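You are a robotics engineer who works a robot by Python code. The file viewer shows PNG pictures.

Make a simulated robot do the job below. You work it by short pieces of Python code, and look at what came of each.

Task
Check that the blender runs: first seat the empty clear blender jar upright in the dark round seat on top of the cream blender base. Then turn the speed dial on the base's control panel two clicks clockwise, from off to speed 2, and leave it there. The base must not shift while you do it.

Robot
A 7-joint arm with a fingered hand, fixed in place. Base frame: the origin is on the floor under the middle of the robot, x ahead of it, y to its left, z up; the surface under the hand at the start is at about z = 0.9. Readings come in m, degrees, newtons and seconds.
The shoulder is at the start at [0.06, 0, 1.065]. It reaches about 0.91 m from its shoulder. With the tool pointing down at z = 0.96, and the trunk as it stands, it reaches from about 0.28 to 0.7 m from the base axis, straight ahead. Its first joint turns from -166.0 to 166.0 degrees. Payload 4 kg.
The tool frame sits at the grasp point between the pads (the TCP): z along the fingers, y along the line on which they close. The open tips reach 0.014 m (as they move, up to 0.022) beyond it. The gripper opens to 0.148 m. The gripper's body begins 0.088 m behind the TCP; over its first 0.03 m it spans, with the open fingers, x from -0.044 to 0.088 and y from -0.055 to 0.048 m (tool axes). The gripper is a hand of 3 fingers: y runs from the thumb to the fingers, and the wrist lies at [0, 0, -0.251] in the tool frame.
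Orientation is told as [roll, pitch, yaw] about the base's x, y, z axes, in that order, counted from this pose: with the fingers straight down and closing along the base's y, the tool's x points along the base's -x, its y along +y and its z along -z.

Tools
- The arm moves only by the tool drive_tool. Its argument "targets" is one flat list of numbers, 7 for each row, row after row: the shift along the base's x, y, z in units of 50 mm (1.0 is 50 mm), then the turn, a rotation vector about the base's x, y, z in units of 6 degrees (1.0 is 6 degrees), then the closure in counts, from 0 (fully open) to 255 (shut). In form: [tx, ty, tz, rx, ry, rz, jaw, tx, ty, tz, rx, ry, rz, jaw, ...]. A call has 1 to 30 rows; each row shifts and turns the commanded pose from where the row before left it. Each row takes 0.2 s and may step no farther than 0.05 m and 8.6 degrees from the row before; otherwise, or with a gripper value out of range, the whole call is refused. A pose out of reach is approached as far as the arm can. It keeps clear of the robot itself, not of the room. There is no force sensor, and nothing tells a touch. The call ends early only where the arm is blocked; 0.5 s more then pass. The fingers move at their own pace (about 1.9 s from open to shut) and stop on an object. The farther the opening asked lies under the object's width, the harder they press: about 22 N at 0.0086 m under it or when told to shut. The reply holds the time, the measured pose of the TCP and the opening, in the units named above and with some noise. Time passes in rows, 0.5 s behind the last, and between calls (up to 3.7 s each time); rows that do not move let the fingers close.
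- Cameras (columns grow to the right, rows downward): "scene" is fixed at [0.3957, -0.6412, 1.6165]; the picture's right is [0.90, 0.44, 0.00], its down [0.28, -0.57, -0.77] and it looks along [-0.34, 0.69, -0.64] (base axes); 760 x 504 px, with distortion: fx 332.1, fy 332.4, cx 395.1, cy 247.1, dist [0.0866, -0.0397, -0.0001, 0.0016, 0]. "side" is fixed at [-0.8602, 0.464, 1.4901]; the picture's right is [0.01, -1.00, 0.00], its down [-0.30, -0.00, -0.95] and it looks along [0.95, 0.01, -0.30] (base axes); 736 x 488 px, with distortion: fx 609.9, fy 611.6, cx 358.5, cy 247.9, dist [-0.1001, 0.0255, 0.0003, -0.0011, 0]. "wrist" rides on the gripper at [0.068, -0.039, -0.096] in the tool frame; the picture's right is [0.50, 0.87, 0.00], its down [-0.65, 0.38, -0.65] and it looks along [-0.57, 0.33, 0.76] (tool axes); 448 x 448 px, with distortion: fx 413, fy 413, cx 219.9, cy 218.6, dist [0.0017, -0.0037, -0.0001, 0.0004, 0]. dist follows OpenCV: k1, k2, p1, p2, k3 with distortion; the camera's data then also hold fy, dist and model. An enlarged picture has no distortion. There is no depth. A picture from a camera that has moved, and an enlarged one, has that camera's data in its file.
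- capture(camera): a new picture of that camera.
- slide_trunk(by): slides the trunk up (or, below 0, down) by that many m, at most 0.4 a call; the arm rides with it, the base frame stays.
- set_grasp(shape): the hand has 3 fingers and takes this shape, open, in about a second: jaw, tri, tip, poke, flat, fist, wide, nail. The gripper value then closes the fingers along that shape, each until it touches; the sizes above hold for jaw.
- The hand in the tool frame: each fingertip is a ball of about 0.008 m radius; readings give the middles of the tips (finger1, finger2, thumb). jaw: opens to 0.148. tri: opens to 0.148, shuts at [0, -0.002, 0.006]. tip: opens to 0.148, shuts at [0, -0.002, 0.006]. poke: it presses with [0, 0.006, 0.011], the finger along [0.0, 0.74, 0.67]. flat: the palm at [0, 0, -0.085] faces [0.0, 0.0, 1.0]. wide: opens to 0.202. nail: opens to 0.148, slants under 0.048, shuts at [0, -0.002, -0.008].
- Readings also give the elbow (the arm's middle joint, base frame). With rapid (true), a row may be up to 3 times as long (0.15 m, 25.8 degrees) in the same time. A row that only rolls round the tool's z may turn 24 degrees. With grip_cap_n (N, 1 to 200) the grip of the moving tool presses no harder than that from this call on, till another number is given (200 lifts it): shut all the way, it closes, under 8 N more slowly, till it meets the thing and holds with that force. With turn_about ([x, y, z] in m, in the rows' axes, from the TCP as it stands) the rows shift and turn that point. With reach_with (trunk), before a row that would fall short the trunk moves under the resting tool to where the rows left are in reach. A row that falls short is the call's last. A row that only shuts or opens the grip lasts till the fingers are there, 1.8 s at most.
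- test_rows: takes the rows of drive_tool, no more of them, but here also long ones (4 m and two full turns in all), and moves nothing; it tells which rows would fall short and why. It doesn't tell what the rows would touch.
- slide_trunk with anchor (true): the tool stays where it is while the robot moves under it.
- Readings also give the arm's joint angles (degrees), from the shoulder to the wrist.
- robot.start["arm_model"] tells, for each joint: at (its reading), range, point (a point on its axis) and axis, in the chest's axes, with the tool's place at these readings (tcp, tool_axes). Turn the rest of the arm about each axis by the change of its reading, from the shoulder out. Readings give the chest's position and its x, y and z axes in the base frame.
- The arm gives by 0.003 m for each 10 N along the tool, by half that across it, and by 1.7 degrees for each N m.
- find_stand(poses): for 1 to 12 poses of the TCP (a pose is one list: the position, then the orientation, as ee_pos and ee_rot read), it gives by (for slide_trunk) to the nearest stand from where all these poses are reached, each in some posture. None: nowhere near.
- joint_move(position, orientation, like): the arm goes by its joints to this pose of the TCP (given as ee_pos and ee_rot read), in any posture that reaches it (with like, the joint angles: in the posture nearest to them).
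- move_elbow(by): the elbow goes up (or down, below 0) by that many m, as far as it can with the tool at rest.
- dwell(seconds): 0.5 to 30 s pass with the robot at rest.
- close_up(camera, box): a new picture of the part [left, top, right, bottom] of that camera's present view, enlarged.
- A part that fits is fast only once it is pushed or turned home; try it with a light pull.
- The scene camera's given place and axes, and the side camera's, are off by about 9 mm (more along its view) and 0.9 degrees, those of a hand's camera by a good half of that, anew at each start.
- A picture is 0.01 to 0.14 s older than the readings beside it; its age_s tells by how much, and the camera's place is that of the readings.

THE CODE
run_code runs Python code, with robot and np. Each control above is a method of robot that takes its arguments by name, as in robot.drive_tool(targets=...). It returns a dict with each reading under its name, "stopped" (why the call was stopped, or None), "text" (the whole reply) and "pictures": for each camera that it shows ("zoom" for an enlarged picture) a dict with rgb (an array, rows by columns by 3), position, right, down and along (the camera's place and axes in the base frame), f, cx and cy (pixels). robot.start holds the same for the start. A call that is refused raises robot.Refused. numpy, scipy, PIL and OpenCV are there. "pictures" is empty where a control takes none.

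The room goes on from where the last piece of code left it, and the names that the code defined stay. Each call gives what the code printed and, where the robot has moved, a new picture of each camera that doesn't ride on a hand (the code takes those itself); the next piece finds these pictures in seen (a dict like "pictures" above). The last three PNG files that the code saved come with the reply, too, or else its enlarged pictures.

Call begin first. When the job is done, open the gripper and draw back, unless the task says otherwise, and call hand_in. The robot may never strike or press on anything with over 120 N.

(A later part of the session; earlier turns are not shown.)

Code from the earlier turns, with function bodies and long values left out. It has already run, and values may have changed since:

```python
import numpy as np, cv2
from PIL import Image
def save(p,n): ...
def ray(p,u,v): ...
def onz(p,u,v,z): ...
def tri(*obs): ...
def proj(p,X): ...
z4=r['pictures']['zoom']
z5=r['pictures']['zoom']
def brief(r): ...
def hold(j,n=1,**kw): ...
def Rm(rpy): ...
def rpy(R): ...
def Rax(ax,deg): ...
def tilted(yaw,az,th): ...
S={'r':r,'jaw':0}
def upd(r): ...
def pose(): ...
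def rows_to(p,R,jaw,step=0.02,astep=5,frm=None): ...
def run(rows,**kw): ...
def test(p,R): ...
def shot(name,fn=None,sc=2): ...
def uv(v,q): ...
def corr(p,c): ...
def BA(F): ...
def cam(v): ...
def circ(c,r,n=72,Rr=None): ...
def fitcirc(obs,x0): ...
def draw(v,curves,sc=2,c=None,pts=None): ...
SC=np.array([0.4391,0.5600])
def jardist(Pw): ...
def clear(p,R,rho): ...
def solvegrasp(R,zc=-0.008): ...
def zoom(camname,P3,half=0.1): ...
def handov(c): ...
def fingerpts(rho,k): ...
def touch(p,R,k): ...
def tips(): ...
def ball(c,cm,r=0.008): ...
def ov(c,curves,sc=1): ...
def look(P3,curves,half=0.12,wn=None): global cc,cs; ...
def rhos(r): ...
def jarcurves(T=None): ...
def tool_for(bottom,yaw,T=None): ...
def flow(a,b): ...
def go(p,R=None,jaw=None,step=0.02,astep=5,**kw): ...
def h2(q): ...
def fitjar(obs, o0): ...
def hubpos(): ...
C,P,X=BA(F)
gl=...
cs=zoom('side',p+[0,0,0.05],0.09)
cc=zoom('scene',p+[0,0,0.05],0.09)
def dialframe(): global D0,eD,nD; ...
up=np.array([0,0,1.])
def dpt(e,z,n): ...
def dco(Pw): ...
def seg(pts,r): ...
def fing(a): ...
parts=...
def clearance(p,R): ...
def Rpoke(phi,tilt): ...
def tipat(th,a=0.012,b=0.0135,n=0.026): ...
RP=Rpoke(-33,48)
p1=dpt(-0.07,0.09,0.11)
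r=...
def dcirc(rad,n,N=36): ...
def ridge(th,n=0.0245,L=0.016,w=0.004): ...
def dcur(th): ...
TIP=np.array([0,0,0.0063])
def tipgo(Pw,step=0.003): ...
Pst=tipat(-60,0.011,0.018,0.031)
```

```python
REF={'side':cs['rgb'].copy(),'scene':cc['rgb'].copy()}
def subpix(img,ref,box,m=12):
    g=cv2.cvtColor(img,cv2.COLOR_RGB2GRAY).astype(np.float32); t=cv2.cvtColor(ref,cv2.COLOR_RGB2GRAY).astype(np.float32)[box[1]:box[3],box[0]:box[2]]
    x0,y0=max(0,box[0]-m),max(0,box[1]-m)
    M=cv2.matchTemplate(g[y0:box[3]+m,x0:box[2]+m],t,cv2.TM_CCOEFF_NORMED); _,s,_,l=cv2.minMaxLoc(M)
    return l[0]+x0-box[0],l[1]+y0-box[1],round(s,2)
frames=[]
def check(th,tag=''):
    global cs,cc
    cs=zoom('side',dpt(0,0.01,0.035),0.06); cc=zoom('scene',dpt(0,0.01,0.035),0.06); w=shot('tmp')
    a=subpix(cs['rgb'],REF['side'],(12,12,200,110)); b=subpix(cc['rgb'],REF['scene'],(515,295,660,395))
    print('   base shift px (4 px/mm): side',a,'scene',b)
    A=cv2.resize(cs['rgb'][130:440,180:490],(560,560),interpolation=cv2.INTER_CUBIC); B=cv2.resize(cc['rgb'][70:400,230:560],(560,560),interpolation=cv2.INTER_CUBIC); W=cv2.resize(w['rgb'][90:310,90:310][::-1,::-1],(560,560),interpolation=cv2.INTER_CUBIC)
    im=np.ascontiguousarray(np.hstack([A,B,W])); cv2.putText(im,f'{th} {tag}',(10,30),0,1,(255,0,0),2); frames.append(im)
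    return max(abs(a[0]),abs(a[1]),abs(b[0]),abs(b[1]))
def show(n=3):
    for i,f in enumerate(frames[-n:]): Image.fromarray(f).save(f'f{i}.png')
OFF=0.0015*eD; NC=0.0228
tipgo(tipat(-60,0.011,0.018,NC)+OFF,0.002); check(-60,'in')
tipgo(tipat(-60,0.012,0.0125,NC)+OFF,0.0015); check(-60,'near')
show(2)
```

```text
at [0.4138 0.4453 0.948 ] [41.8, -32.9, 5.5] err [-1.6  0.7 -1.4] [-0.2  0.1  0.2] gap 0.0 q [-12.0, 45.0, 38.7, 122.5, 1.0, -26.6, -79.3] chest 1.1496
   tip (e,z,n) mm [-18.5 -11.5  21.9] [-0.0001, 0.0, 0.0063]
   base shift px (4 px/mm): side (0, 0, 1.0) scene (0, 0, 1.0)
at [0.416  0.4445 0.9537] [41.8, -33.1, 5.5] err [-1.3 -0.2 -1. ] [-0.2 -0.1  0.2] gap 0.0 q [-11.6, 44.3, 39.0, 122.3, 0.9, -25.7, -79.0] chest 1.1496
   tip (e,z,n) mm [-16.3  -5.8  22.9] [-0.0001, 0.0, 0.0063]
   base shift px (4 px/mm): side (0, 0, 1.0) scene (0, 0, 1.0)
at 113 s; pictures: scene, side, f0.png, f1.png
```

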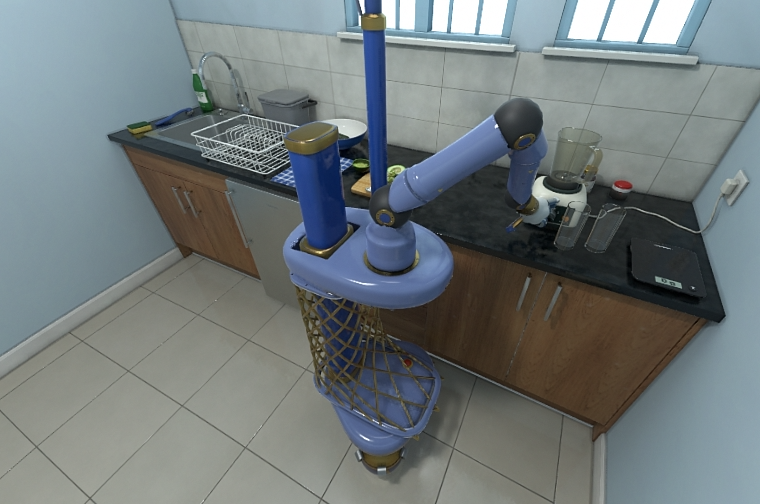

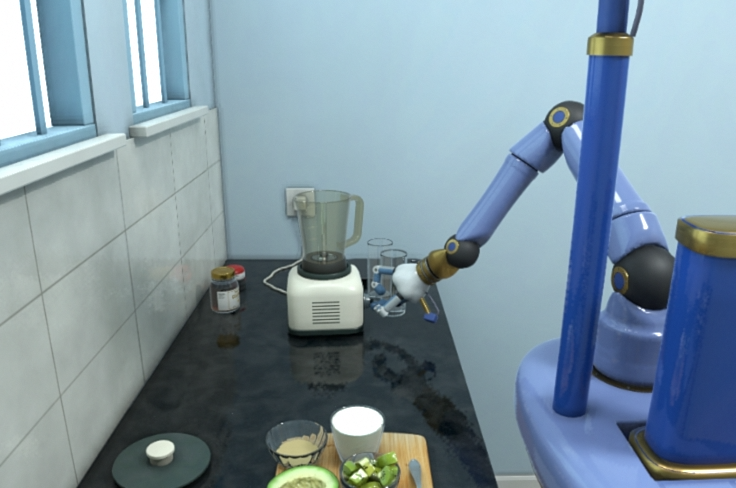

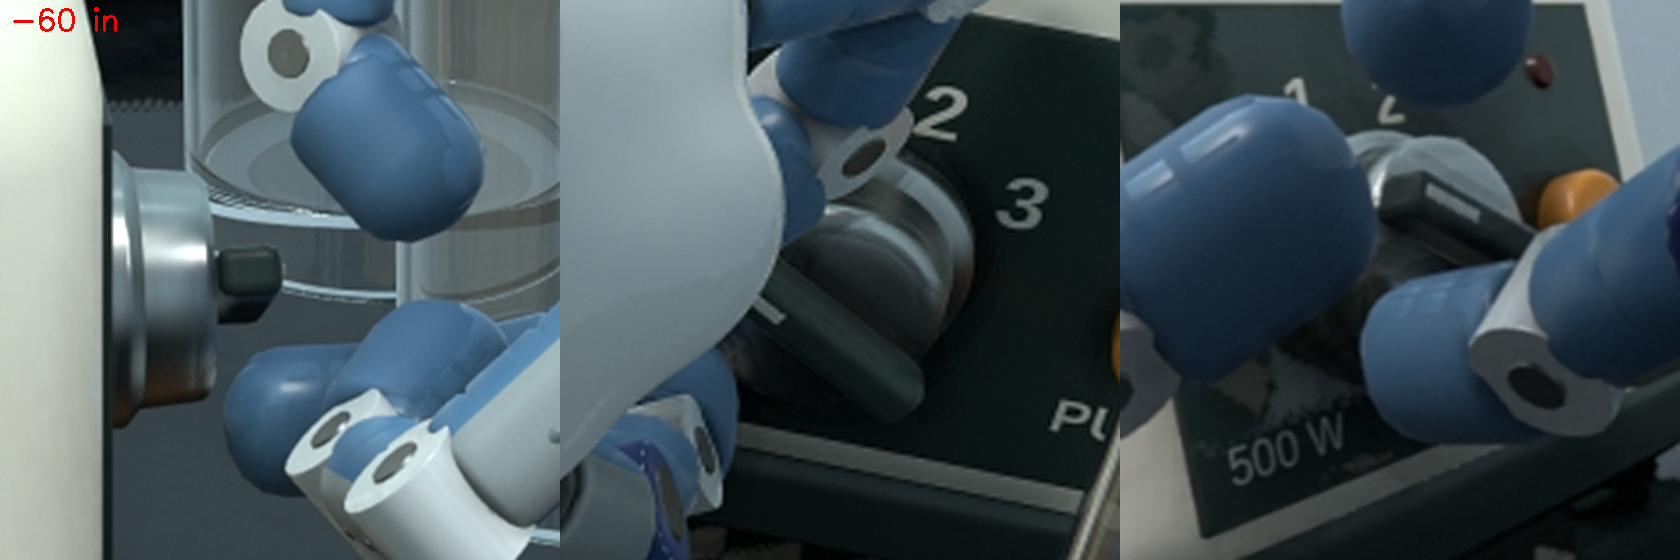

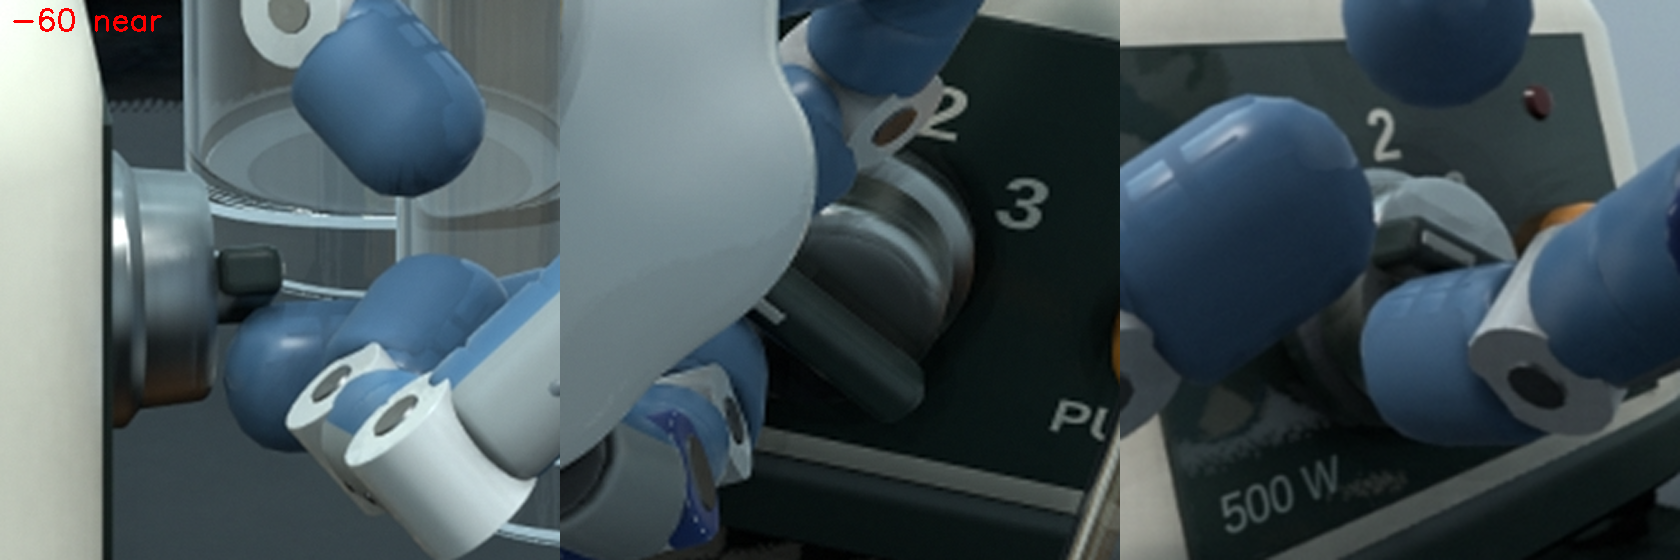

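```python
for th in (-52,-43,-34):
    tipgo(tipat(th,0.012,0.0118,NC)+OFF,0.001)
    if check(th)>=2: print('base moved'); break
show(3)
```

```text
at [0.4155 0.4445 0.957 ] [41.8, -33.0, 5.5] err [-1.7 -0.2 -0.6] [-0.2 -0.   0.2] gap 0.0 q [-11.6, 43.8, 39.2, 122.4, 1.1, -25.4, -78.8] chest 1.1496
   tip (e,z,n) mm [-16.9  -2.5  22.9] [-0.0001, 0.0, 0.0063]
   base shift px (4 px/mm): side (0, 0, 1.0) scene (0, 0, 1.0)
at [0.4161 0.4423 0.9585] [41.8, -33.0, 5.6] err [-1.  -2.4 -1.7] [-0.2 -0.   0.3] gap 0.0 q [-11.4, 43.3, 39.3, 122.5, 1.1, -25.0, -78.7] chest 1.1495
   tip (e,z,n) mm [-15.8  -1.9  25.7] [-0.0001, -0.0012, 0.0068]
   base shift px (4 px/mm): side (0, 0, 1.0) scene (0, 0, 1.0)
at [0.4171 0.443  0.9613] [41.8, -33.0, 5.5] err [-0.3 -1.8 -1.6] [-0.2 -0.   0.2] gap 0.0 q [-11.3, 43.0, 39.4, 122.5, 1.2, -24.7, -78.5] chest 1.1496
   tip (e,z,n) mm [-16.9   3.   25.1] [0.0005, 0.0008, 0.0046]
   base shift px (4 px/mm): side (0, 0, 1.0) scene (0, 0, 0.99)
at 116 s; pictures: scene, side, f0.png, f1.png, f2.png
```

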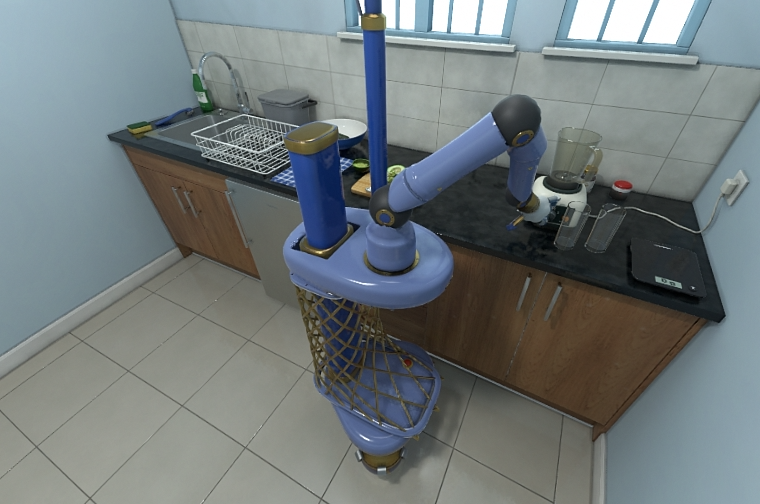

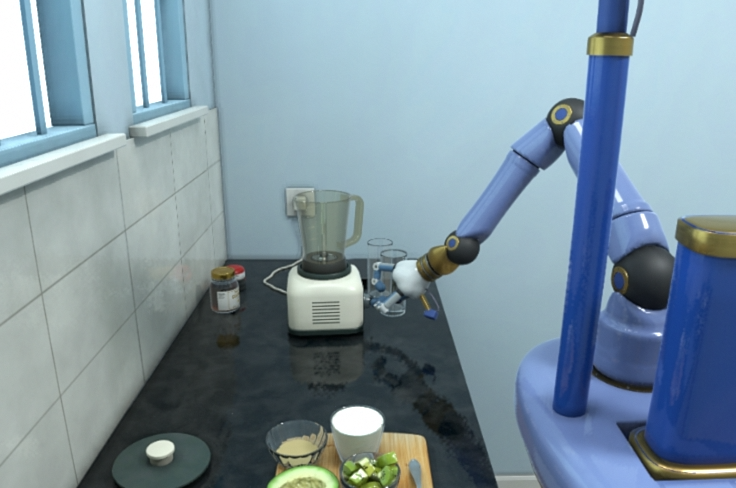

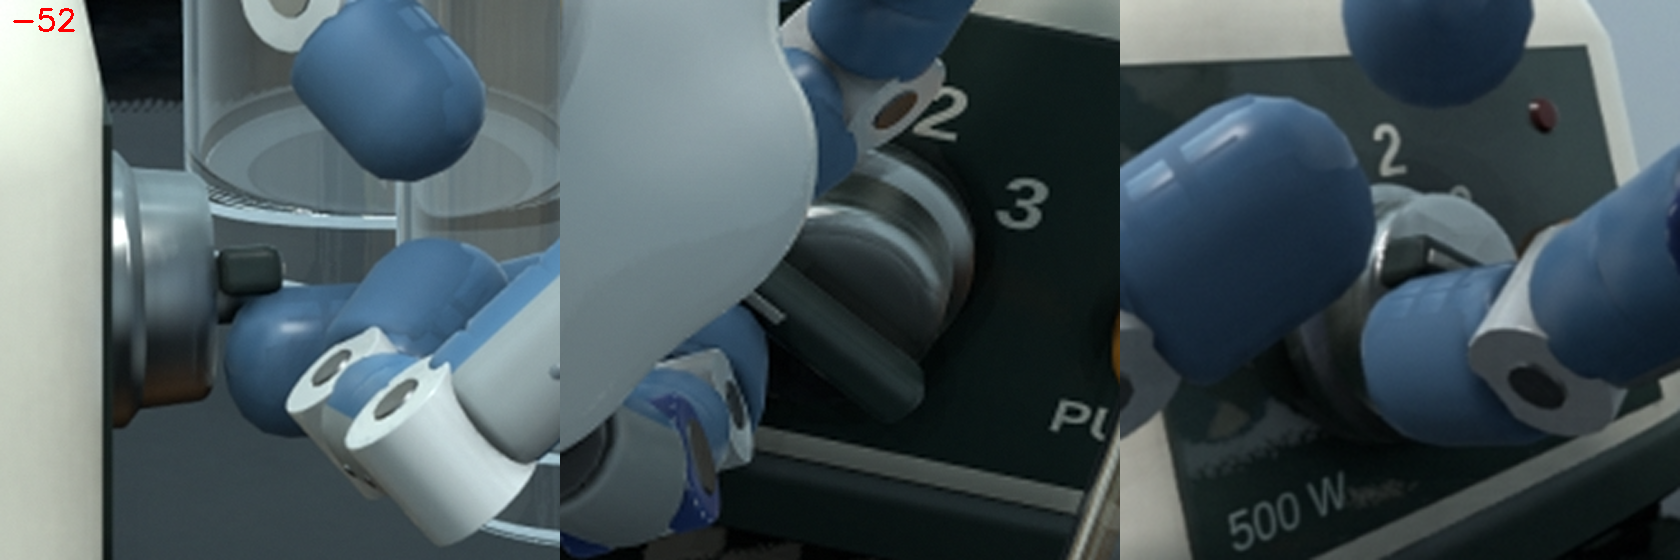

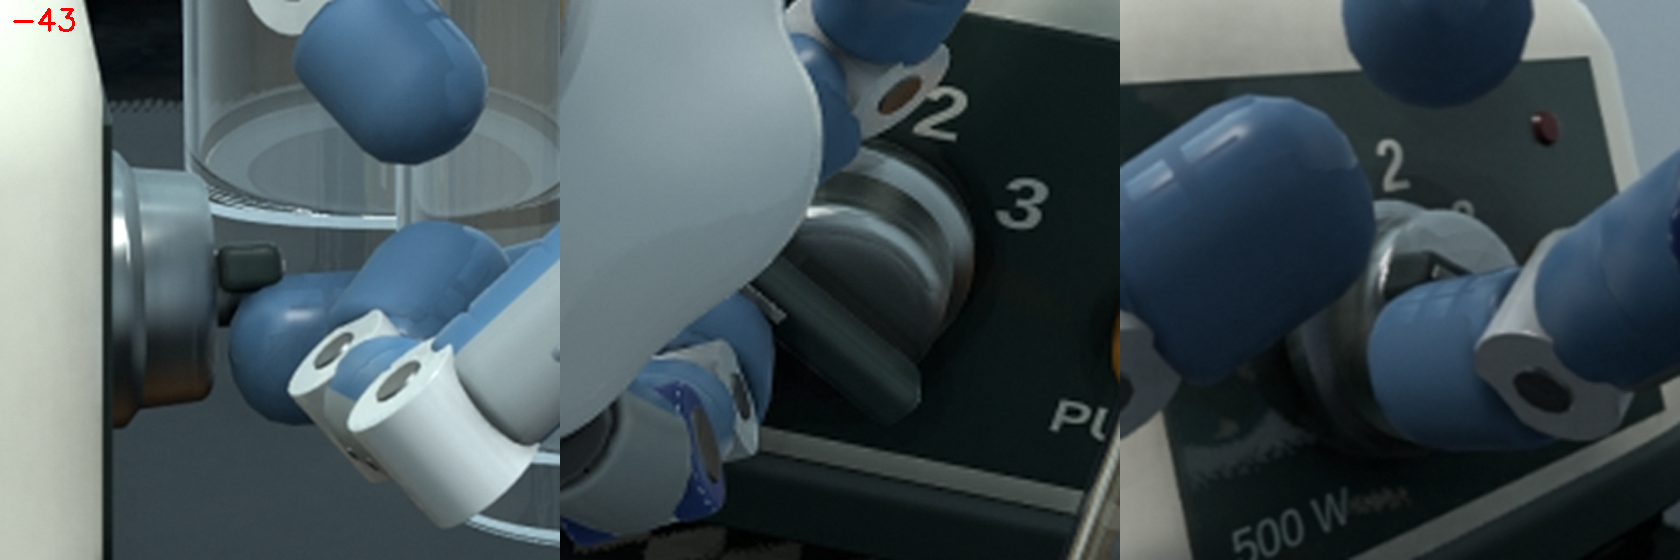

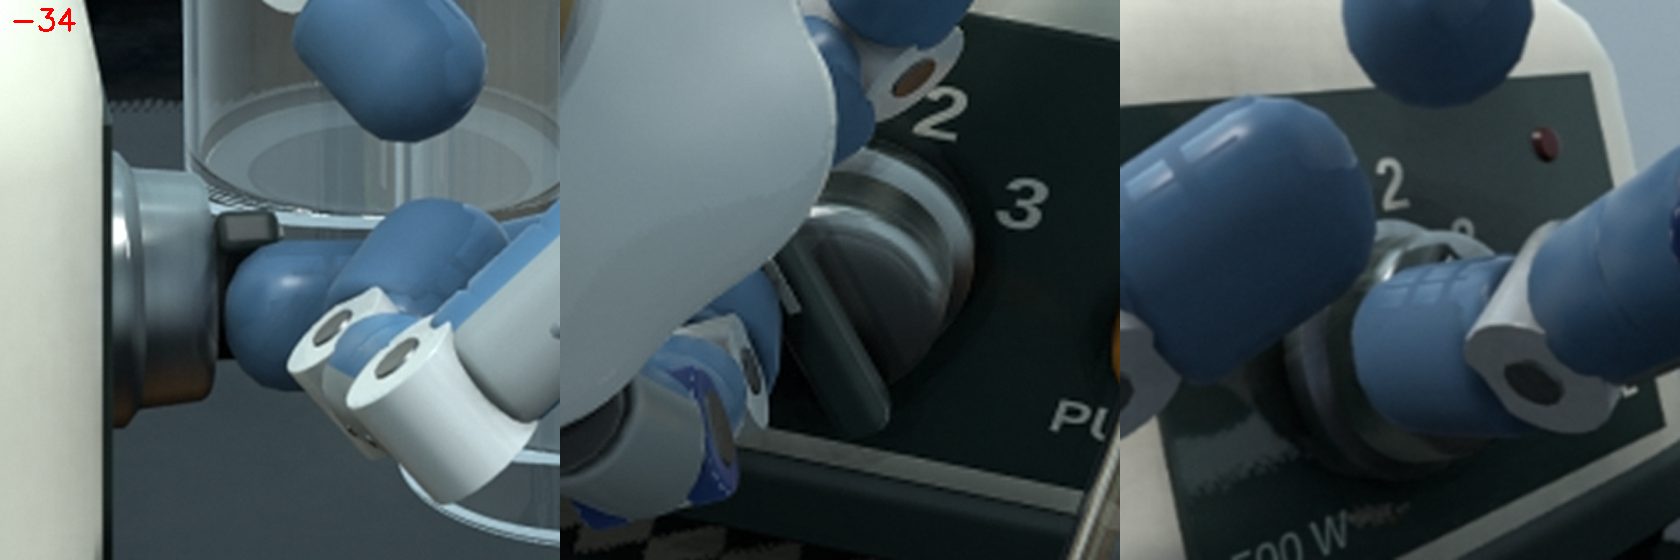

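```python
for th in (-24,-14,-4):
    tipgo(tipat(th,0.0125,0.0118,NC)+OFF,0.001)
    if check(th)>=2: print('base moved'); break
show(3)
```

```text
at [0.4172 0.4437 0.9659] [41.8, -33.1, 5.5] err [-0.8 -1.1 -0.2] [-0.2 -0.1  0.2] gap 0.0 q [-11.0, 42.4, 39.6, 122.5, 1.2, -24.1, -78.3] chest 1.1496
   tip (e,z,n) mm [-14.8   6.3  24.6] [-0.0004, -0.0008, 0.0061]
   base shift px (4 px/mm): side (0, 0, 1.0) scene (0, 0, 0.99)
at [0.419  0.4437 0.9681] [41.8, -33.0, 5.5] err [-0.4 -1.2 -0.7] [-0.2 -0.   0.2] gap 0.0 q [-10.8, 42.1, 39.8, 122.3, 1.1, -23.7, -78.2] chest 1.1495
   tip (e,z,n) mm [-13.    8.5  24.7] [-0.0004, -0.0008, 0.0061]
   base shift px (4 px/mm): side (0, 0, 1.0) scene (0, 0, 0.99)
at [0.4184 0.4427 0.9704] [41.8, -33.0, 5.6] err [-2.8 -2.4 -0.8] [-0.2 -0.   0.3] gap 0.0 q [-10.7, 41.9, 39.8, 122.1, 1.1, -23.1, -78.1] chest 1.1495
   tip (e,z,n) mm [-13.7  10.8  25.7] [-0.0004, -0.0008, 0.0061]
   base shift px (4 px/mm): side (0, 0, 1.0) scene (0, 0, 0.98)
at 120 s; pictures: scene, side, f0.png, f1.png, f2.png
```

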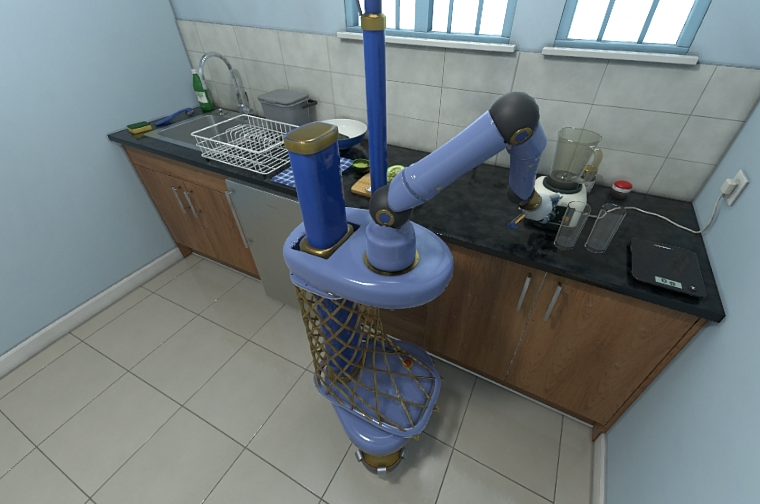

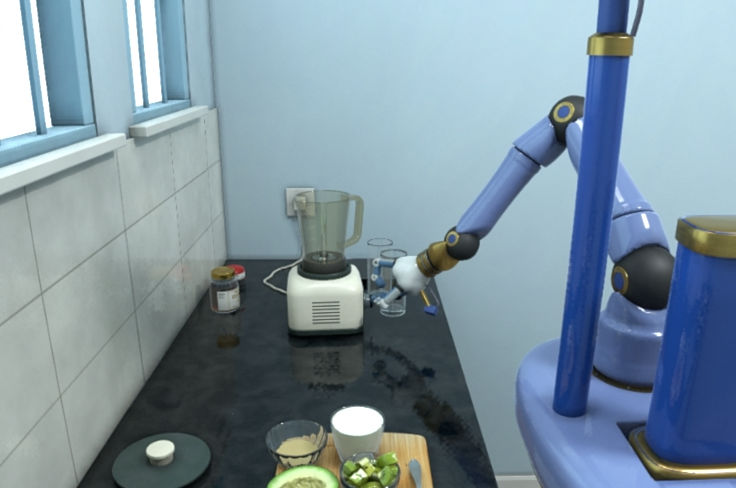

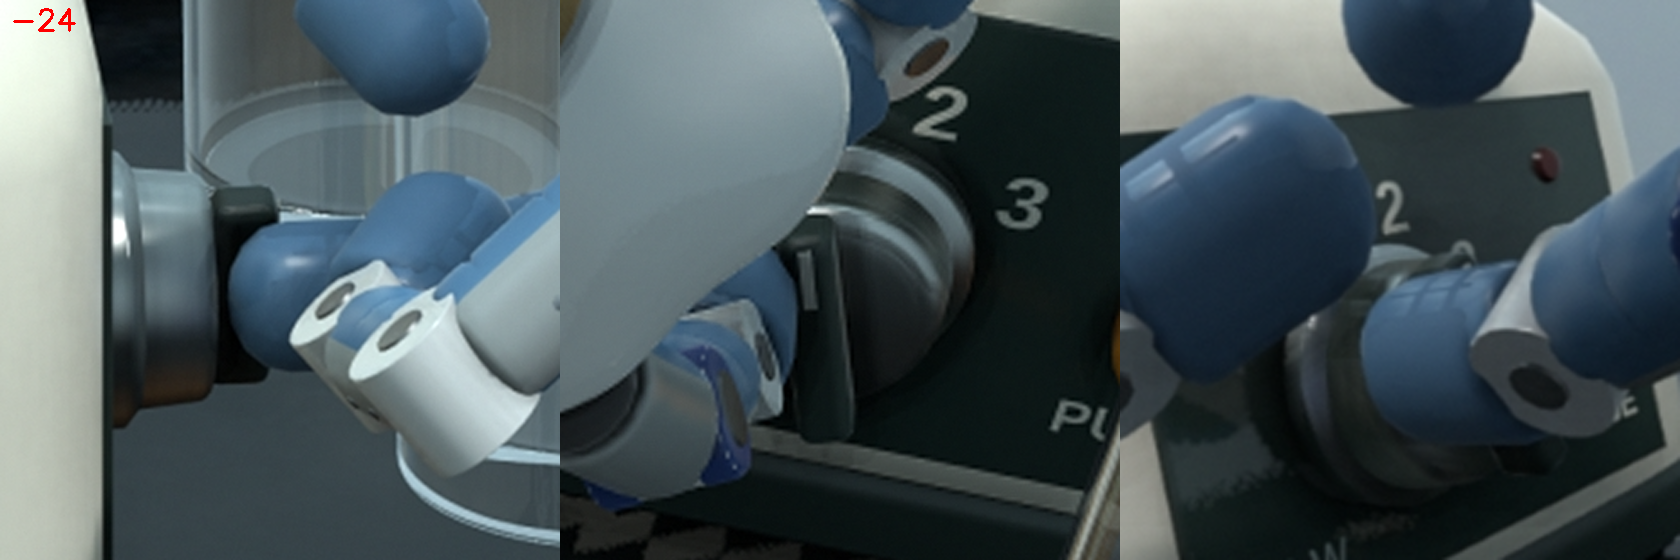

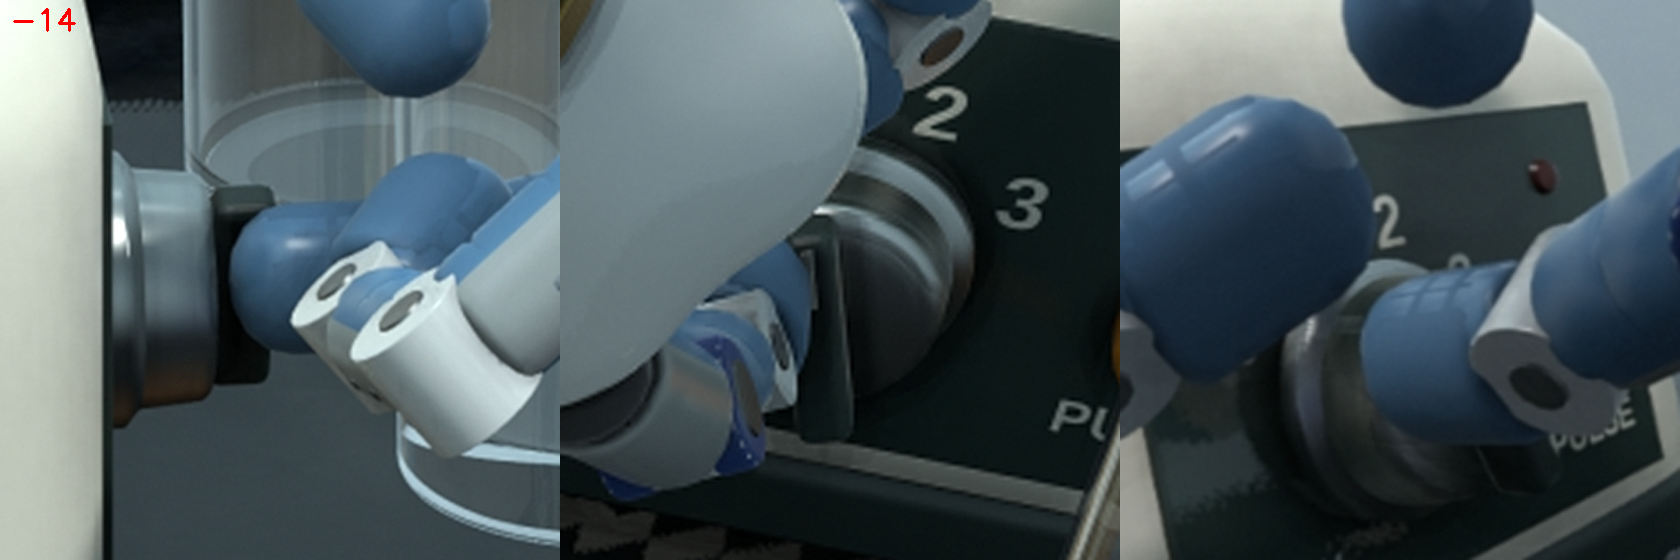

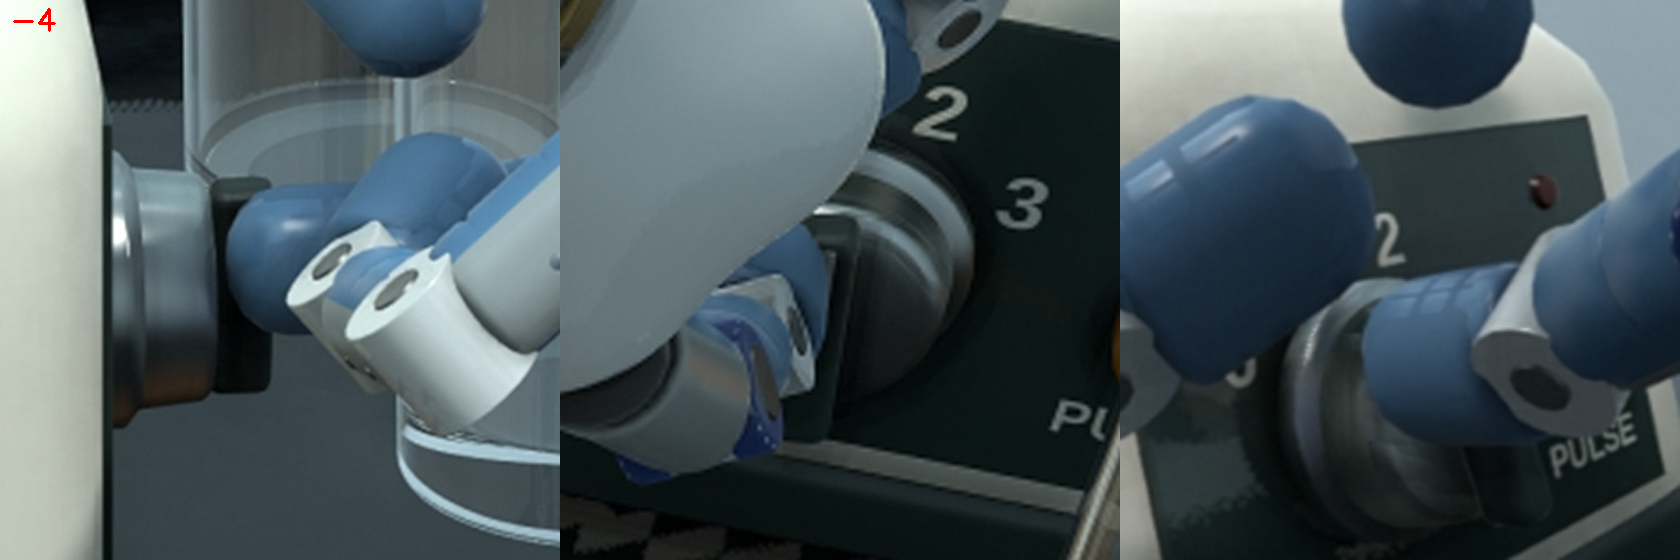

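```python
for th in (5,13):
    tipgo(tipat(th,0.013,0.0118,NC)+OFF,0.001)
    if check(th)>=2: print('base moved'); break
show(2)
```

```text
at [0.4222 0.4445 0.9716] [41.8, -33.0, 5.5] err [-1.1 -0.8 -1.9] [-0.2 -0.   0.2] gap 0.0 q [-10.5, 41.6, 40.0, 121.7, 1.0, -22.5, -77.9] chest 1.1496
   tip (e,z,n) mm [-9.7 12.  24.2] [-0.0004, -0.0008, 0.0061]
   base shift px (4 px/mm): side (0, 0, 1.0) scene (0, 0, 0.98)
at [0.4239 0.4439 0.9748] [41.8, -33.0, 5.5] err [-1.4 -1.6 -0. ] [-0.2 -0.   0.2] gap 0.0 q [-10.3, 41.6, 40.0, 121.4, 0.8, -22.1, -77.9] chest 1.1496
   tip (e,z,n) mm [-8.1 15.2 25. ] [-0.0004, -0.0008, 0.0061]
   base shift px (4 px/mm): side (0, 0, 1.0) scene (0, 0, 0.98)
at 121 s; pictures: scene, side, f0.png, f1.png
```

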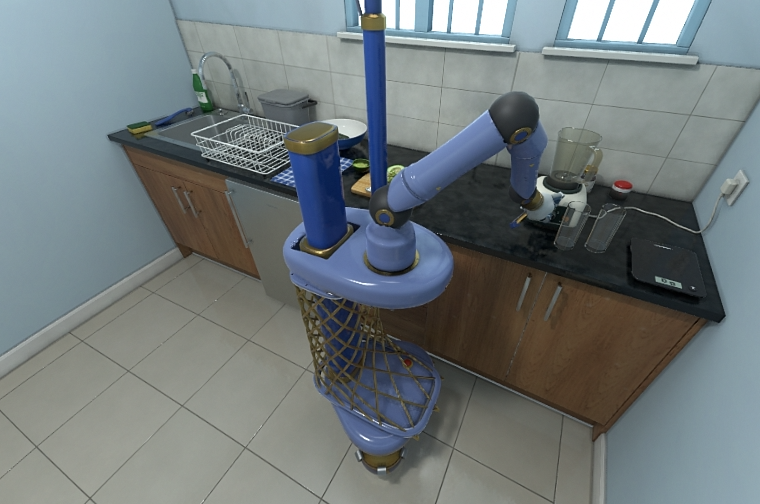

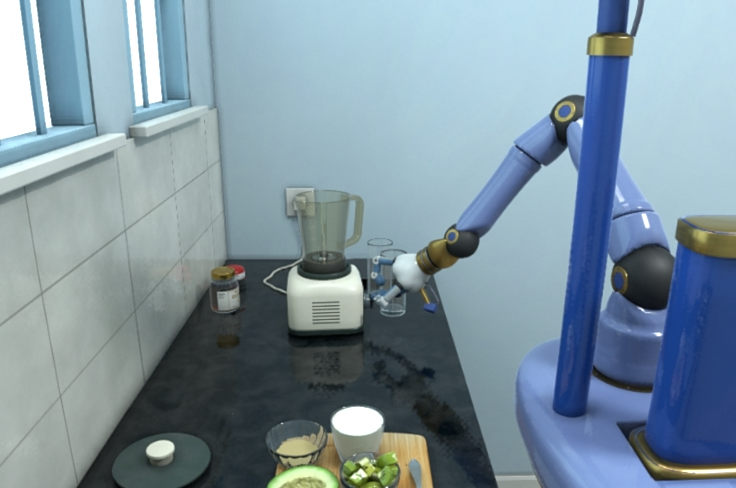

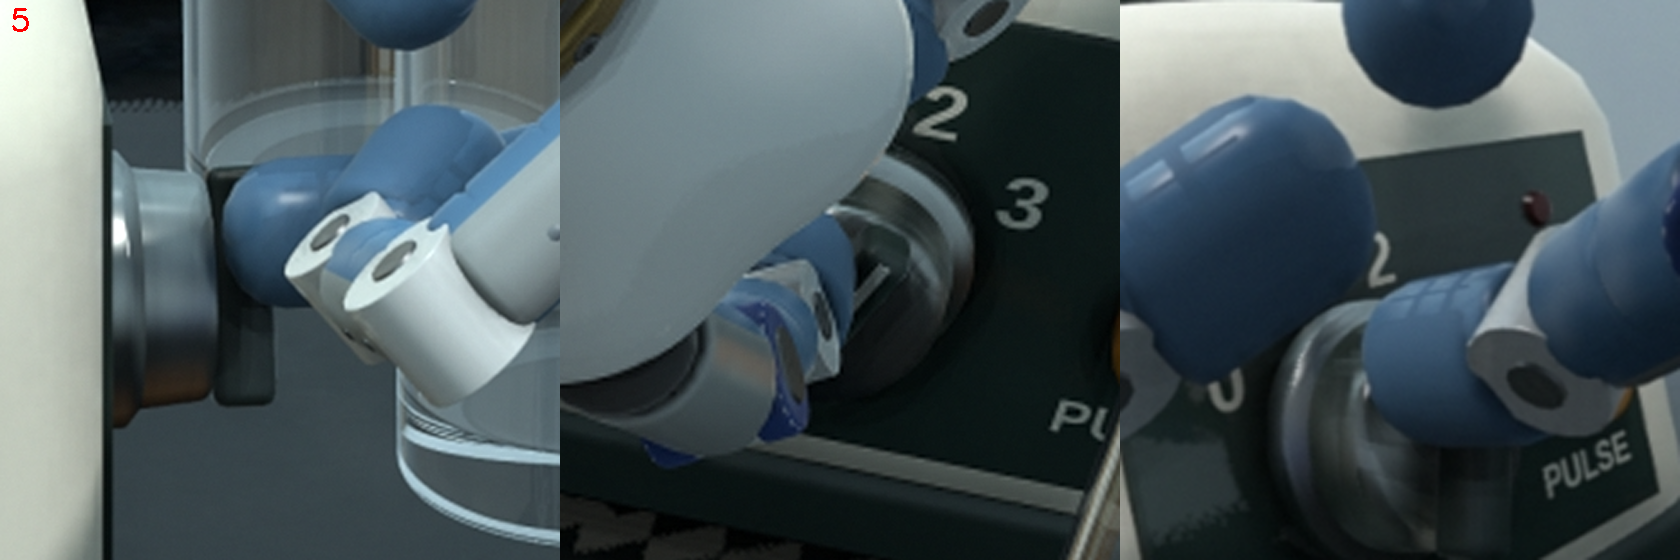

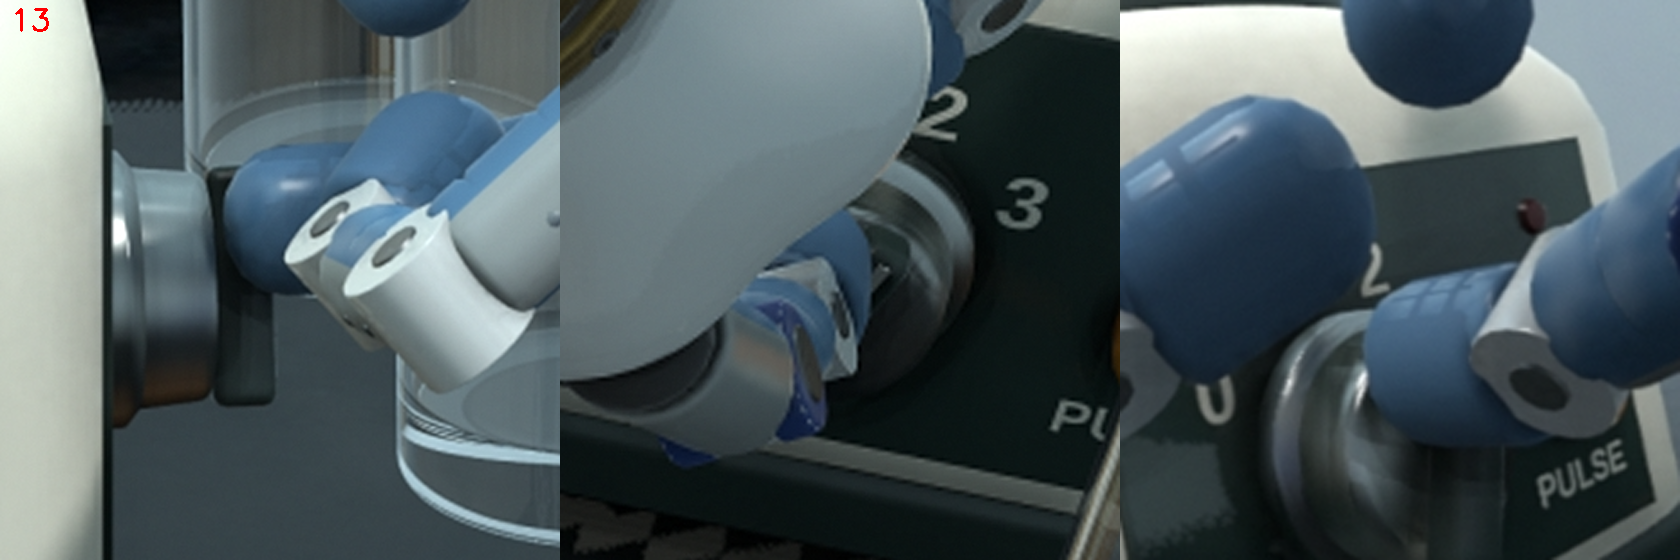

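```python
Pn=tipat(13,0.013,0.0118,NC)+OFF
tipgo(Pn-0.003*eD+0.002*nD,0.0015); tipgo(Pn-0.006*eD+0.025*nD,0.005)
p3=dpt(-0.10,0.06,0.10); print(clearance(p3,RP)); go(p3,RP,step=0.012)
check(20,'away')
Image.fromarray(np.hstack([cv2.resize(cc['rgb'],None,fx=2,fy=2,interpolation=cv2.INTER_CUBIC)])).save('a.png')
shot('p4','b.png')
zz=robot.close_up(camera='scene',box=[520,165,600,235])['pictures']['zoom']
Image.fromarray(np.hstack([z4['rgb'],zz['rgb']])).save('c.png')
```

```text
at [0.4212 0.4417 0.9744] [41.8, -33.1, 5.5] err [-1.3 -1.5 -0.4] [-0.2 -0.1  0.2] gap 0.0 q [-10.0, 41.2, 40.2, 122.2, 0.8, -22.5, -77.7] chest 1.1496
   tip (e,z,n) mm [-11.   14.8  26.9] [-0.0004, -0.0008, 0.0061]
at [0.4216 0.4192 0.9738] [41.8, -33.0, 5.5] err [ 0.  -0.8 -1. ] [-0.2 -0.   0.2] gap 0.0 q [-5.5, 40.5, 42.0, 125.5, -2.5, -23.4, -76.7] chest 1.1496
   tip (e,z,n) mm [-12.6  14.2  49.4] [-0.0004, -0.0008, 0.0061]
{'glass': (108, 'f2'), 'table': (90, 'cam'), 'base': (95, 'f2'), 'dial': (120, 'thumb'), 'jar': (139, 'f2')}
at [0.3417 0.3628 1.0148] [41.8, -33.0, 5.4] err [-0.2 -1.8 -0.8] [-0.2 -0.   0.1] gap 0.0 q [5.8, 25.5, 53.8, 144.5, -2.5, -28.0, -69.6] chest 1.1499
   base shift px (4 px/mm): side (0, 0, 1.0) scene (0, 0, 0.96)
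at 126 s; pictures: scene, side, a.png, b.png, c.png
```

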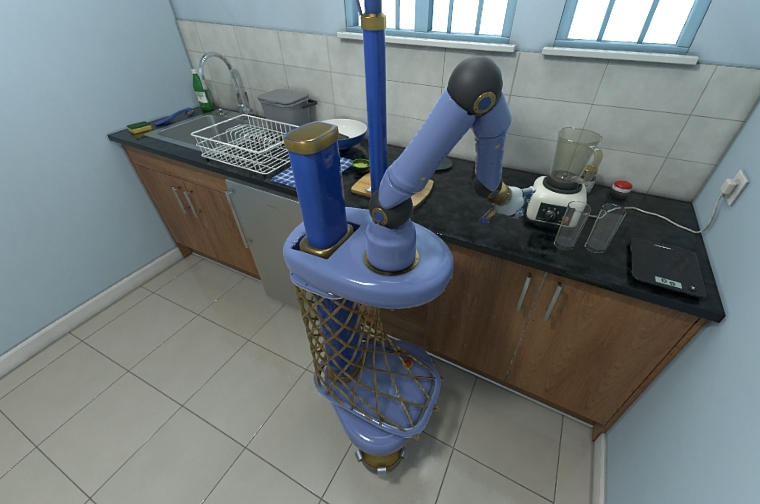

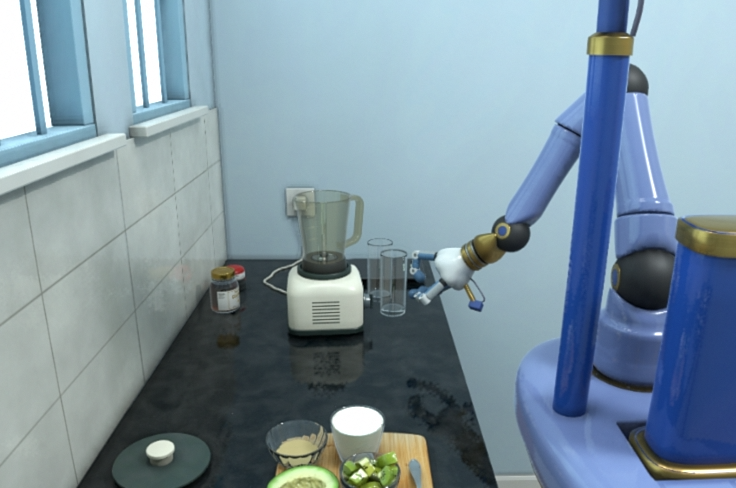

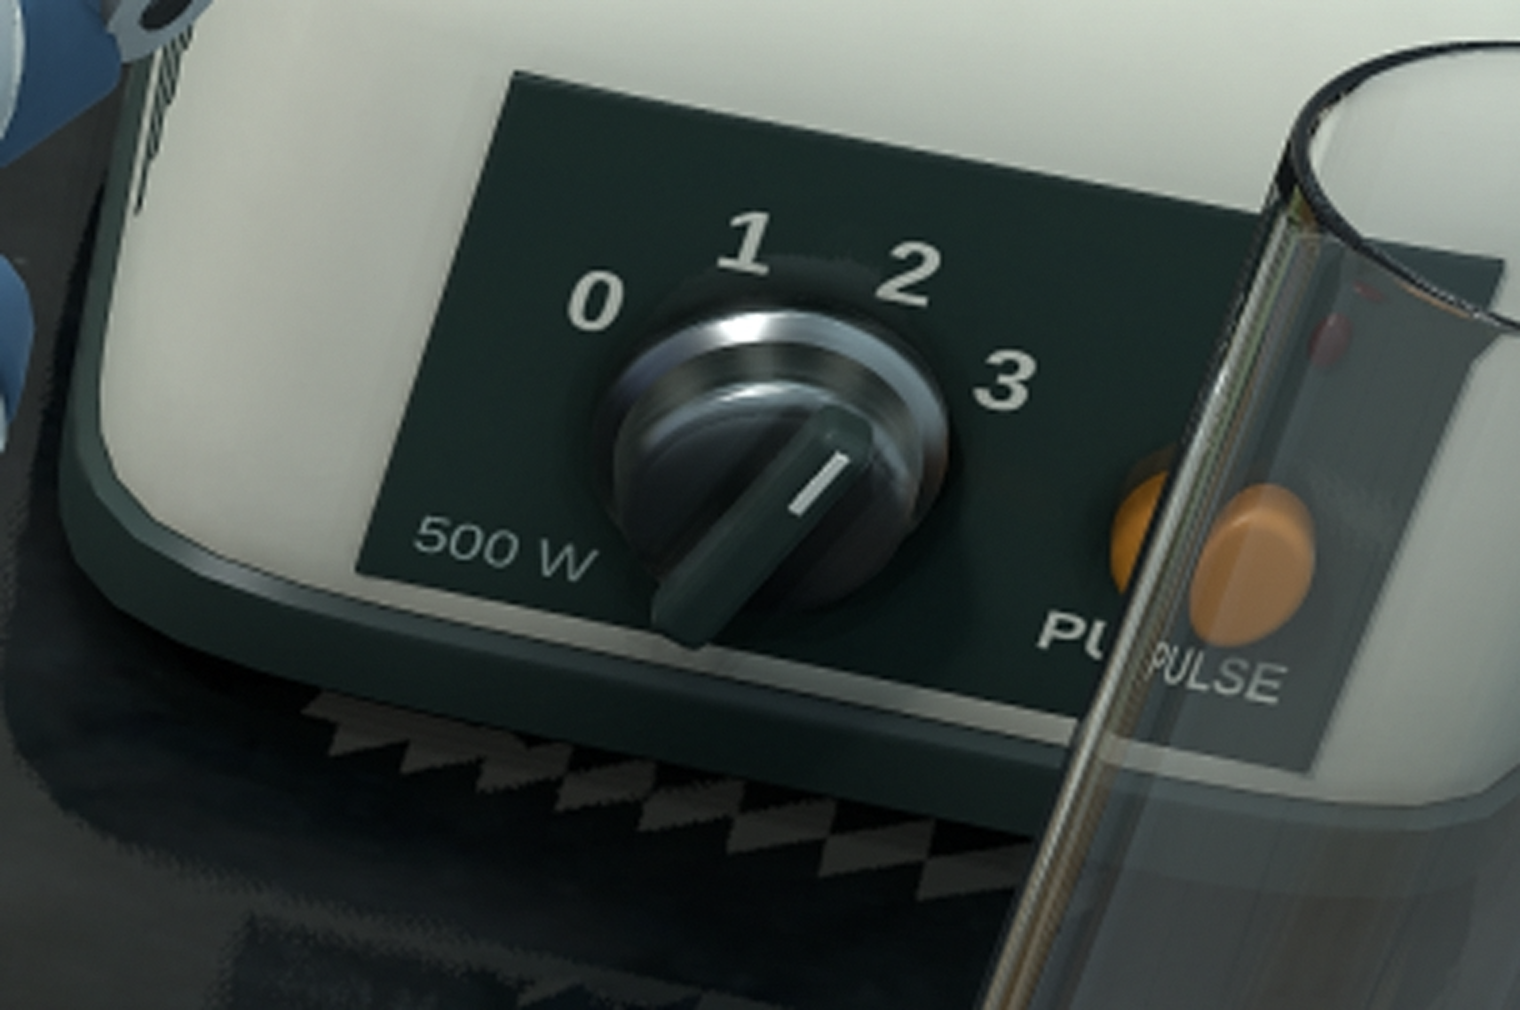

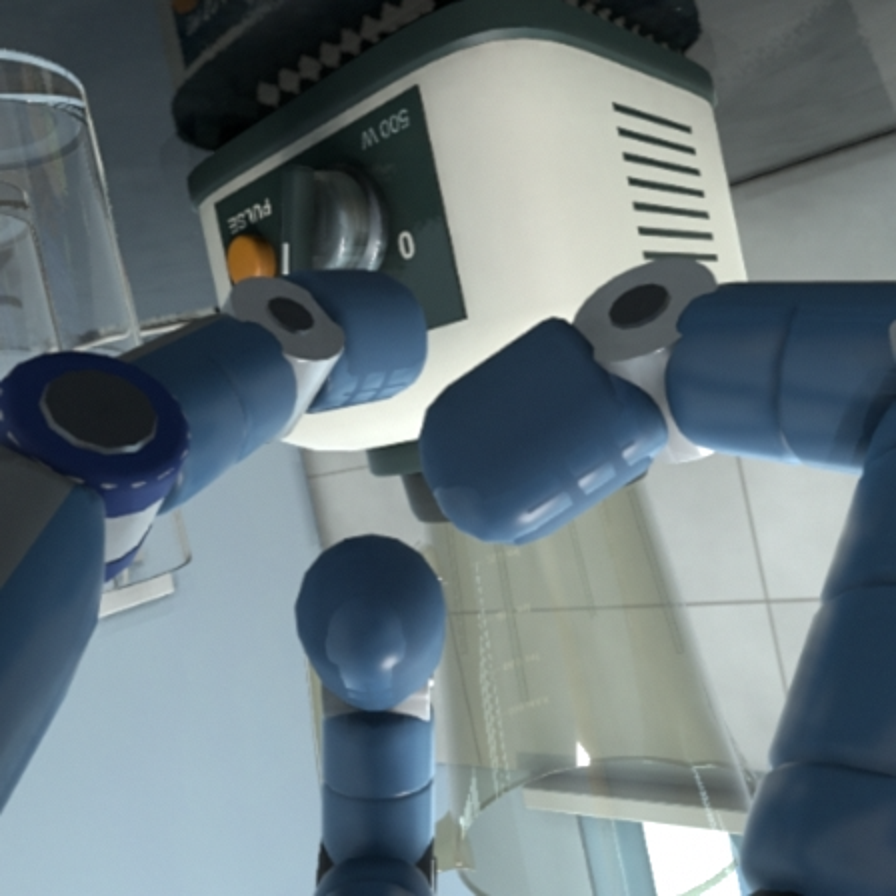

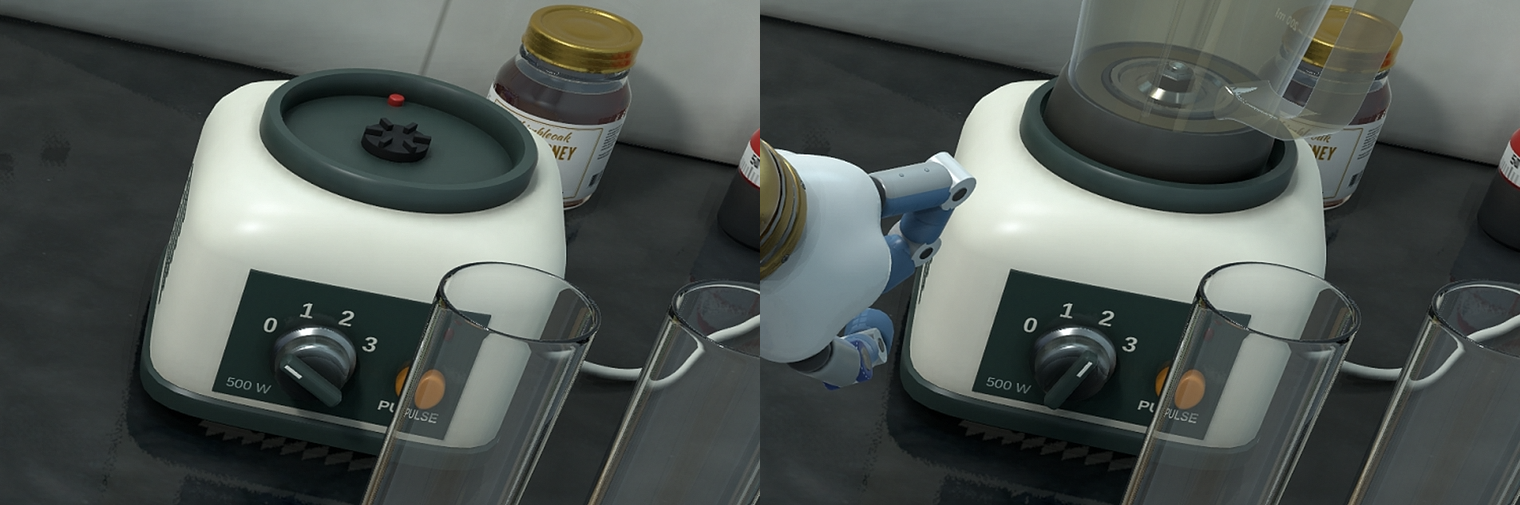

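```python
def onplane(c,q,n):
    o,d=ray(c,*q); return dco(o+d*((D0+n*nD-o)@nD)/(d@nD))
a,b=onplane(cc,h2((796,511)),0.025),onplane(cc,h2((843,456)),0.025); print('dial angle',np.degrees(np.arctan2(*(b-a)[:2])))
go([0.33,0.34,1.12],tilted(25,60,25),step=0.015,astep=3)
r=upd(robot.set_grasp(shape='jaw')); S['jaw']=0
go([0.36,0.32,1.08],tilted(35,65,15),step=0.012)
ims=[];ims2=[]
for i in range(4):
    w=shot('e%d'%i); z=zoom('side',[*SC,1.06],0.04); ims.append(z['rgb'][100:400,170:570])
    q=proj(cam('e%d'%i),X['led'])[0]; ims2.append(cv2.resize(w['rgb'][int(q[1])-30:int(q[1])+30,int(q[0])-40:int(q[0])+40],(400,300),interpolation=cv2.INTER_CUBIC))
    upd(robot.dwell(seconds=0.5+0.13*i))
Image.fromarray(np.vstack([np.hstack(ims),np.hstack(ims2)])).save('a.png')
Image.fromarray(w['rgb']).resize((896,896),Image.BICUBIC).save('b.png')
zz5=robot.close_up(camera='side',box=[275,235,415,345])['pictures']['zoom']
Image.fromarray(np.hstack([z5['rgb'],zz5['rgb']])).resize((2208,729),Image.BICUBIC).save('c.png')
```

```text
dial angle 18.67051648063009
at [0.3294 0.3371 1.1185] [15.3, -20.3, 22.4] err [-0.6 -2.9 -1.5] [0.3 0.1 0.2] gap 0.0 q [45.4, 4.9, 96.8, 122.7, -0.8, 33.0, -64.2] chest 1.1496
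at [0.3593 0.3188 1.0784] [7.9, -13.0, 34.3] err [-0.7 -1.2 -1.6] [0.2 0.1 0.2] gap 0.148 q [12.6, 18.4, 65.1, 116.0, -18.5, 42.5, -63.7] chest 1.1493
at 134 s; pictures: scene, side, a.png, b.png
```

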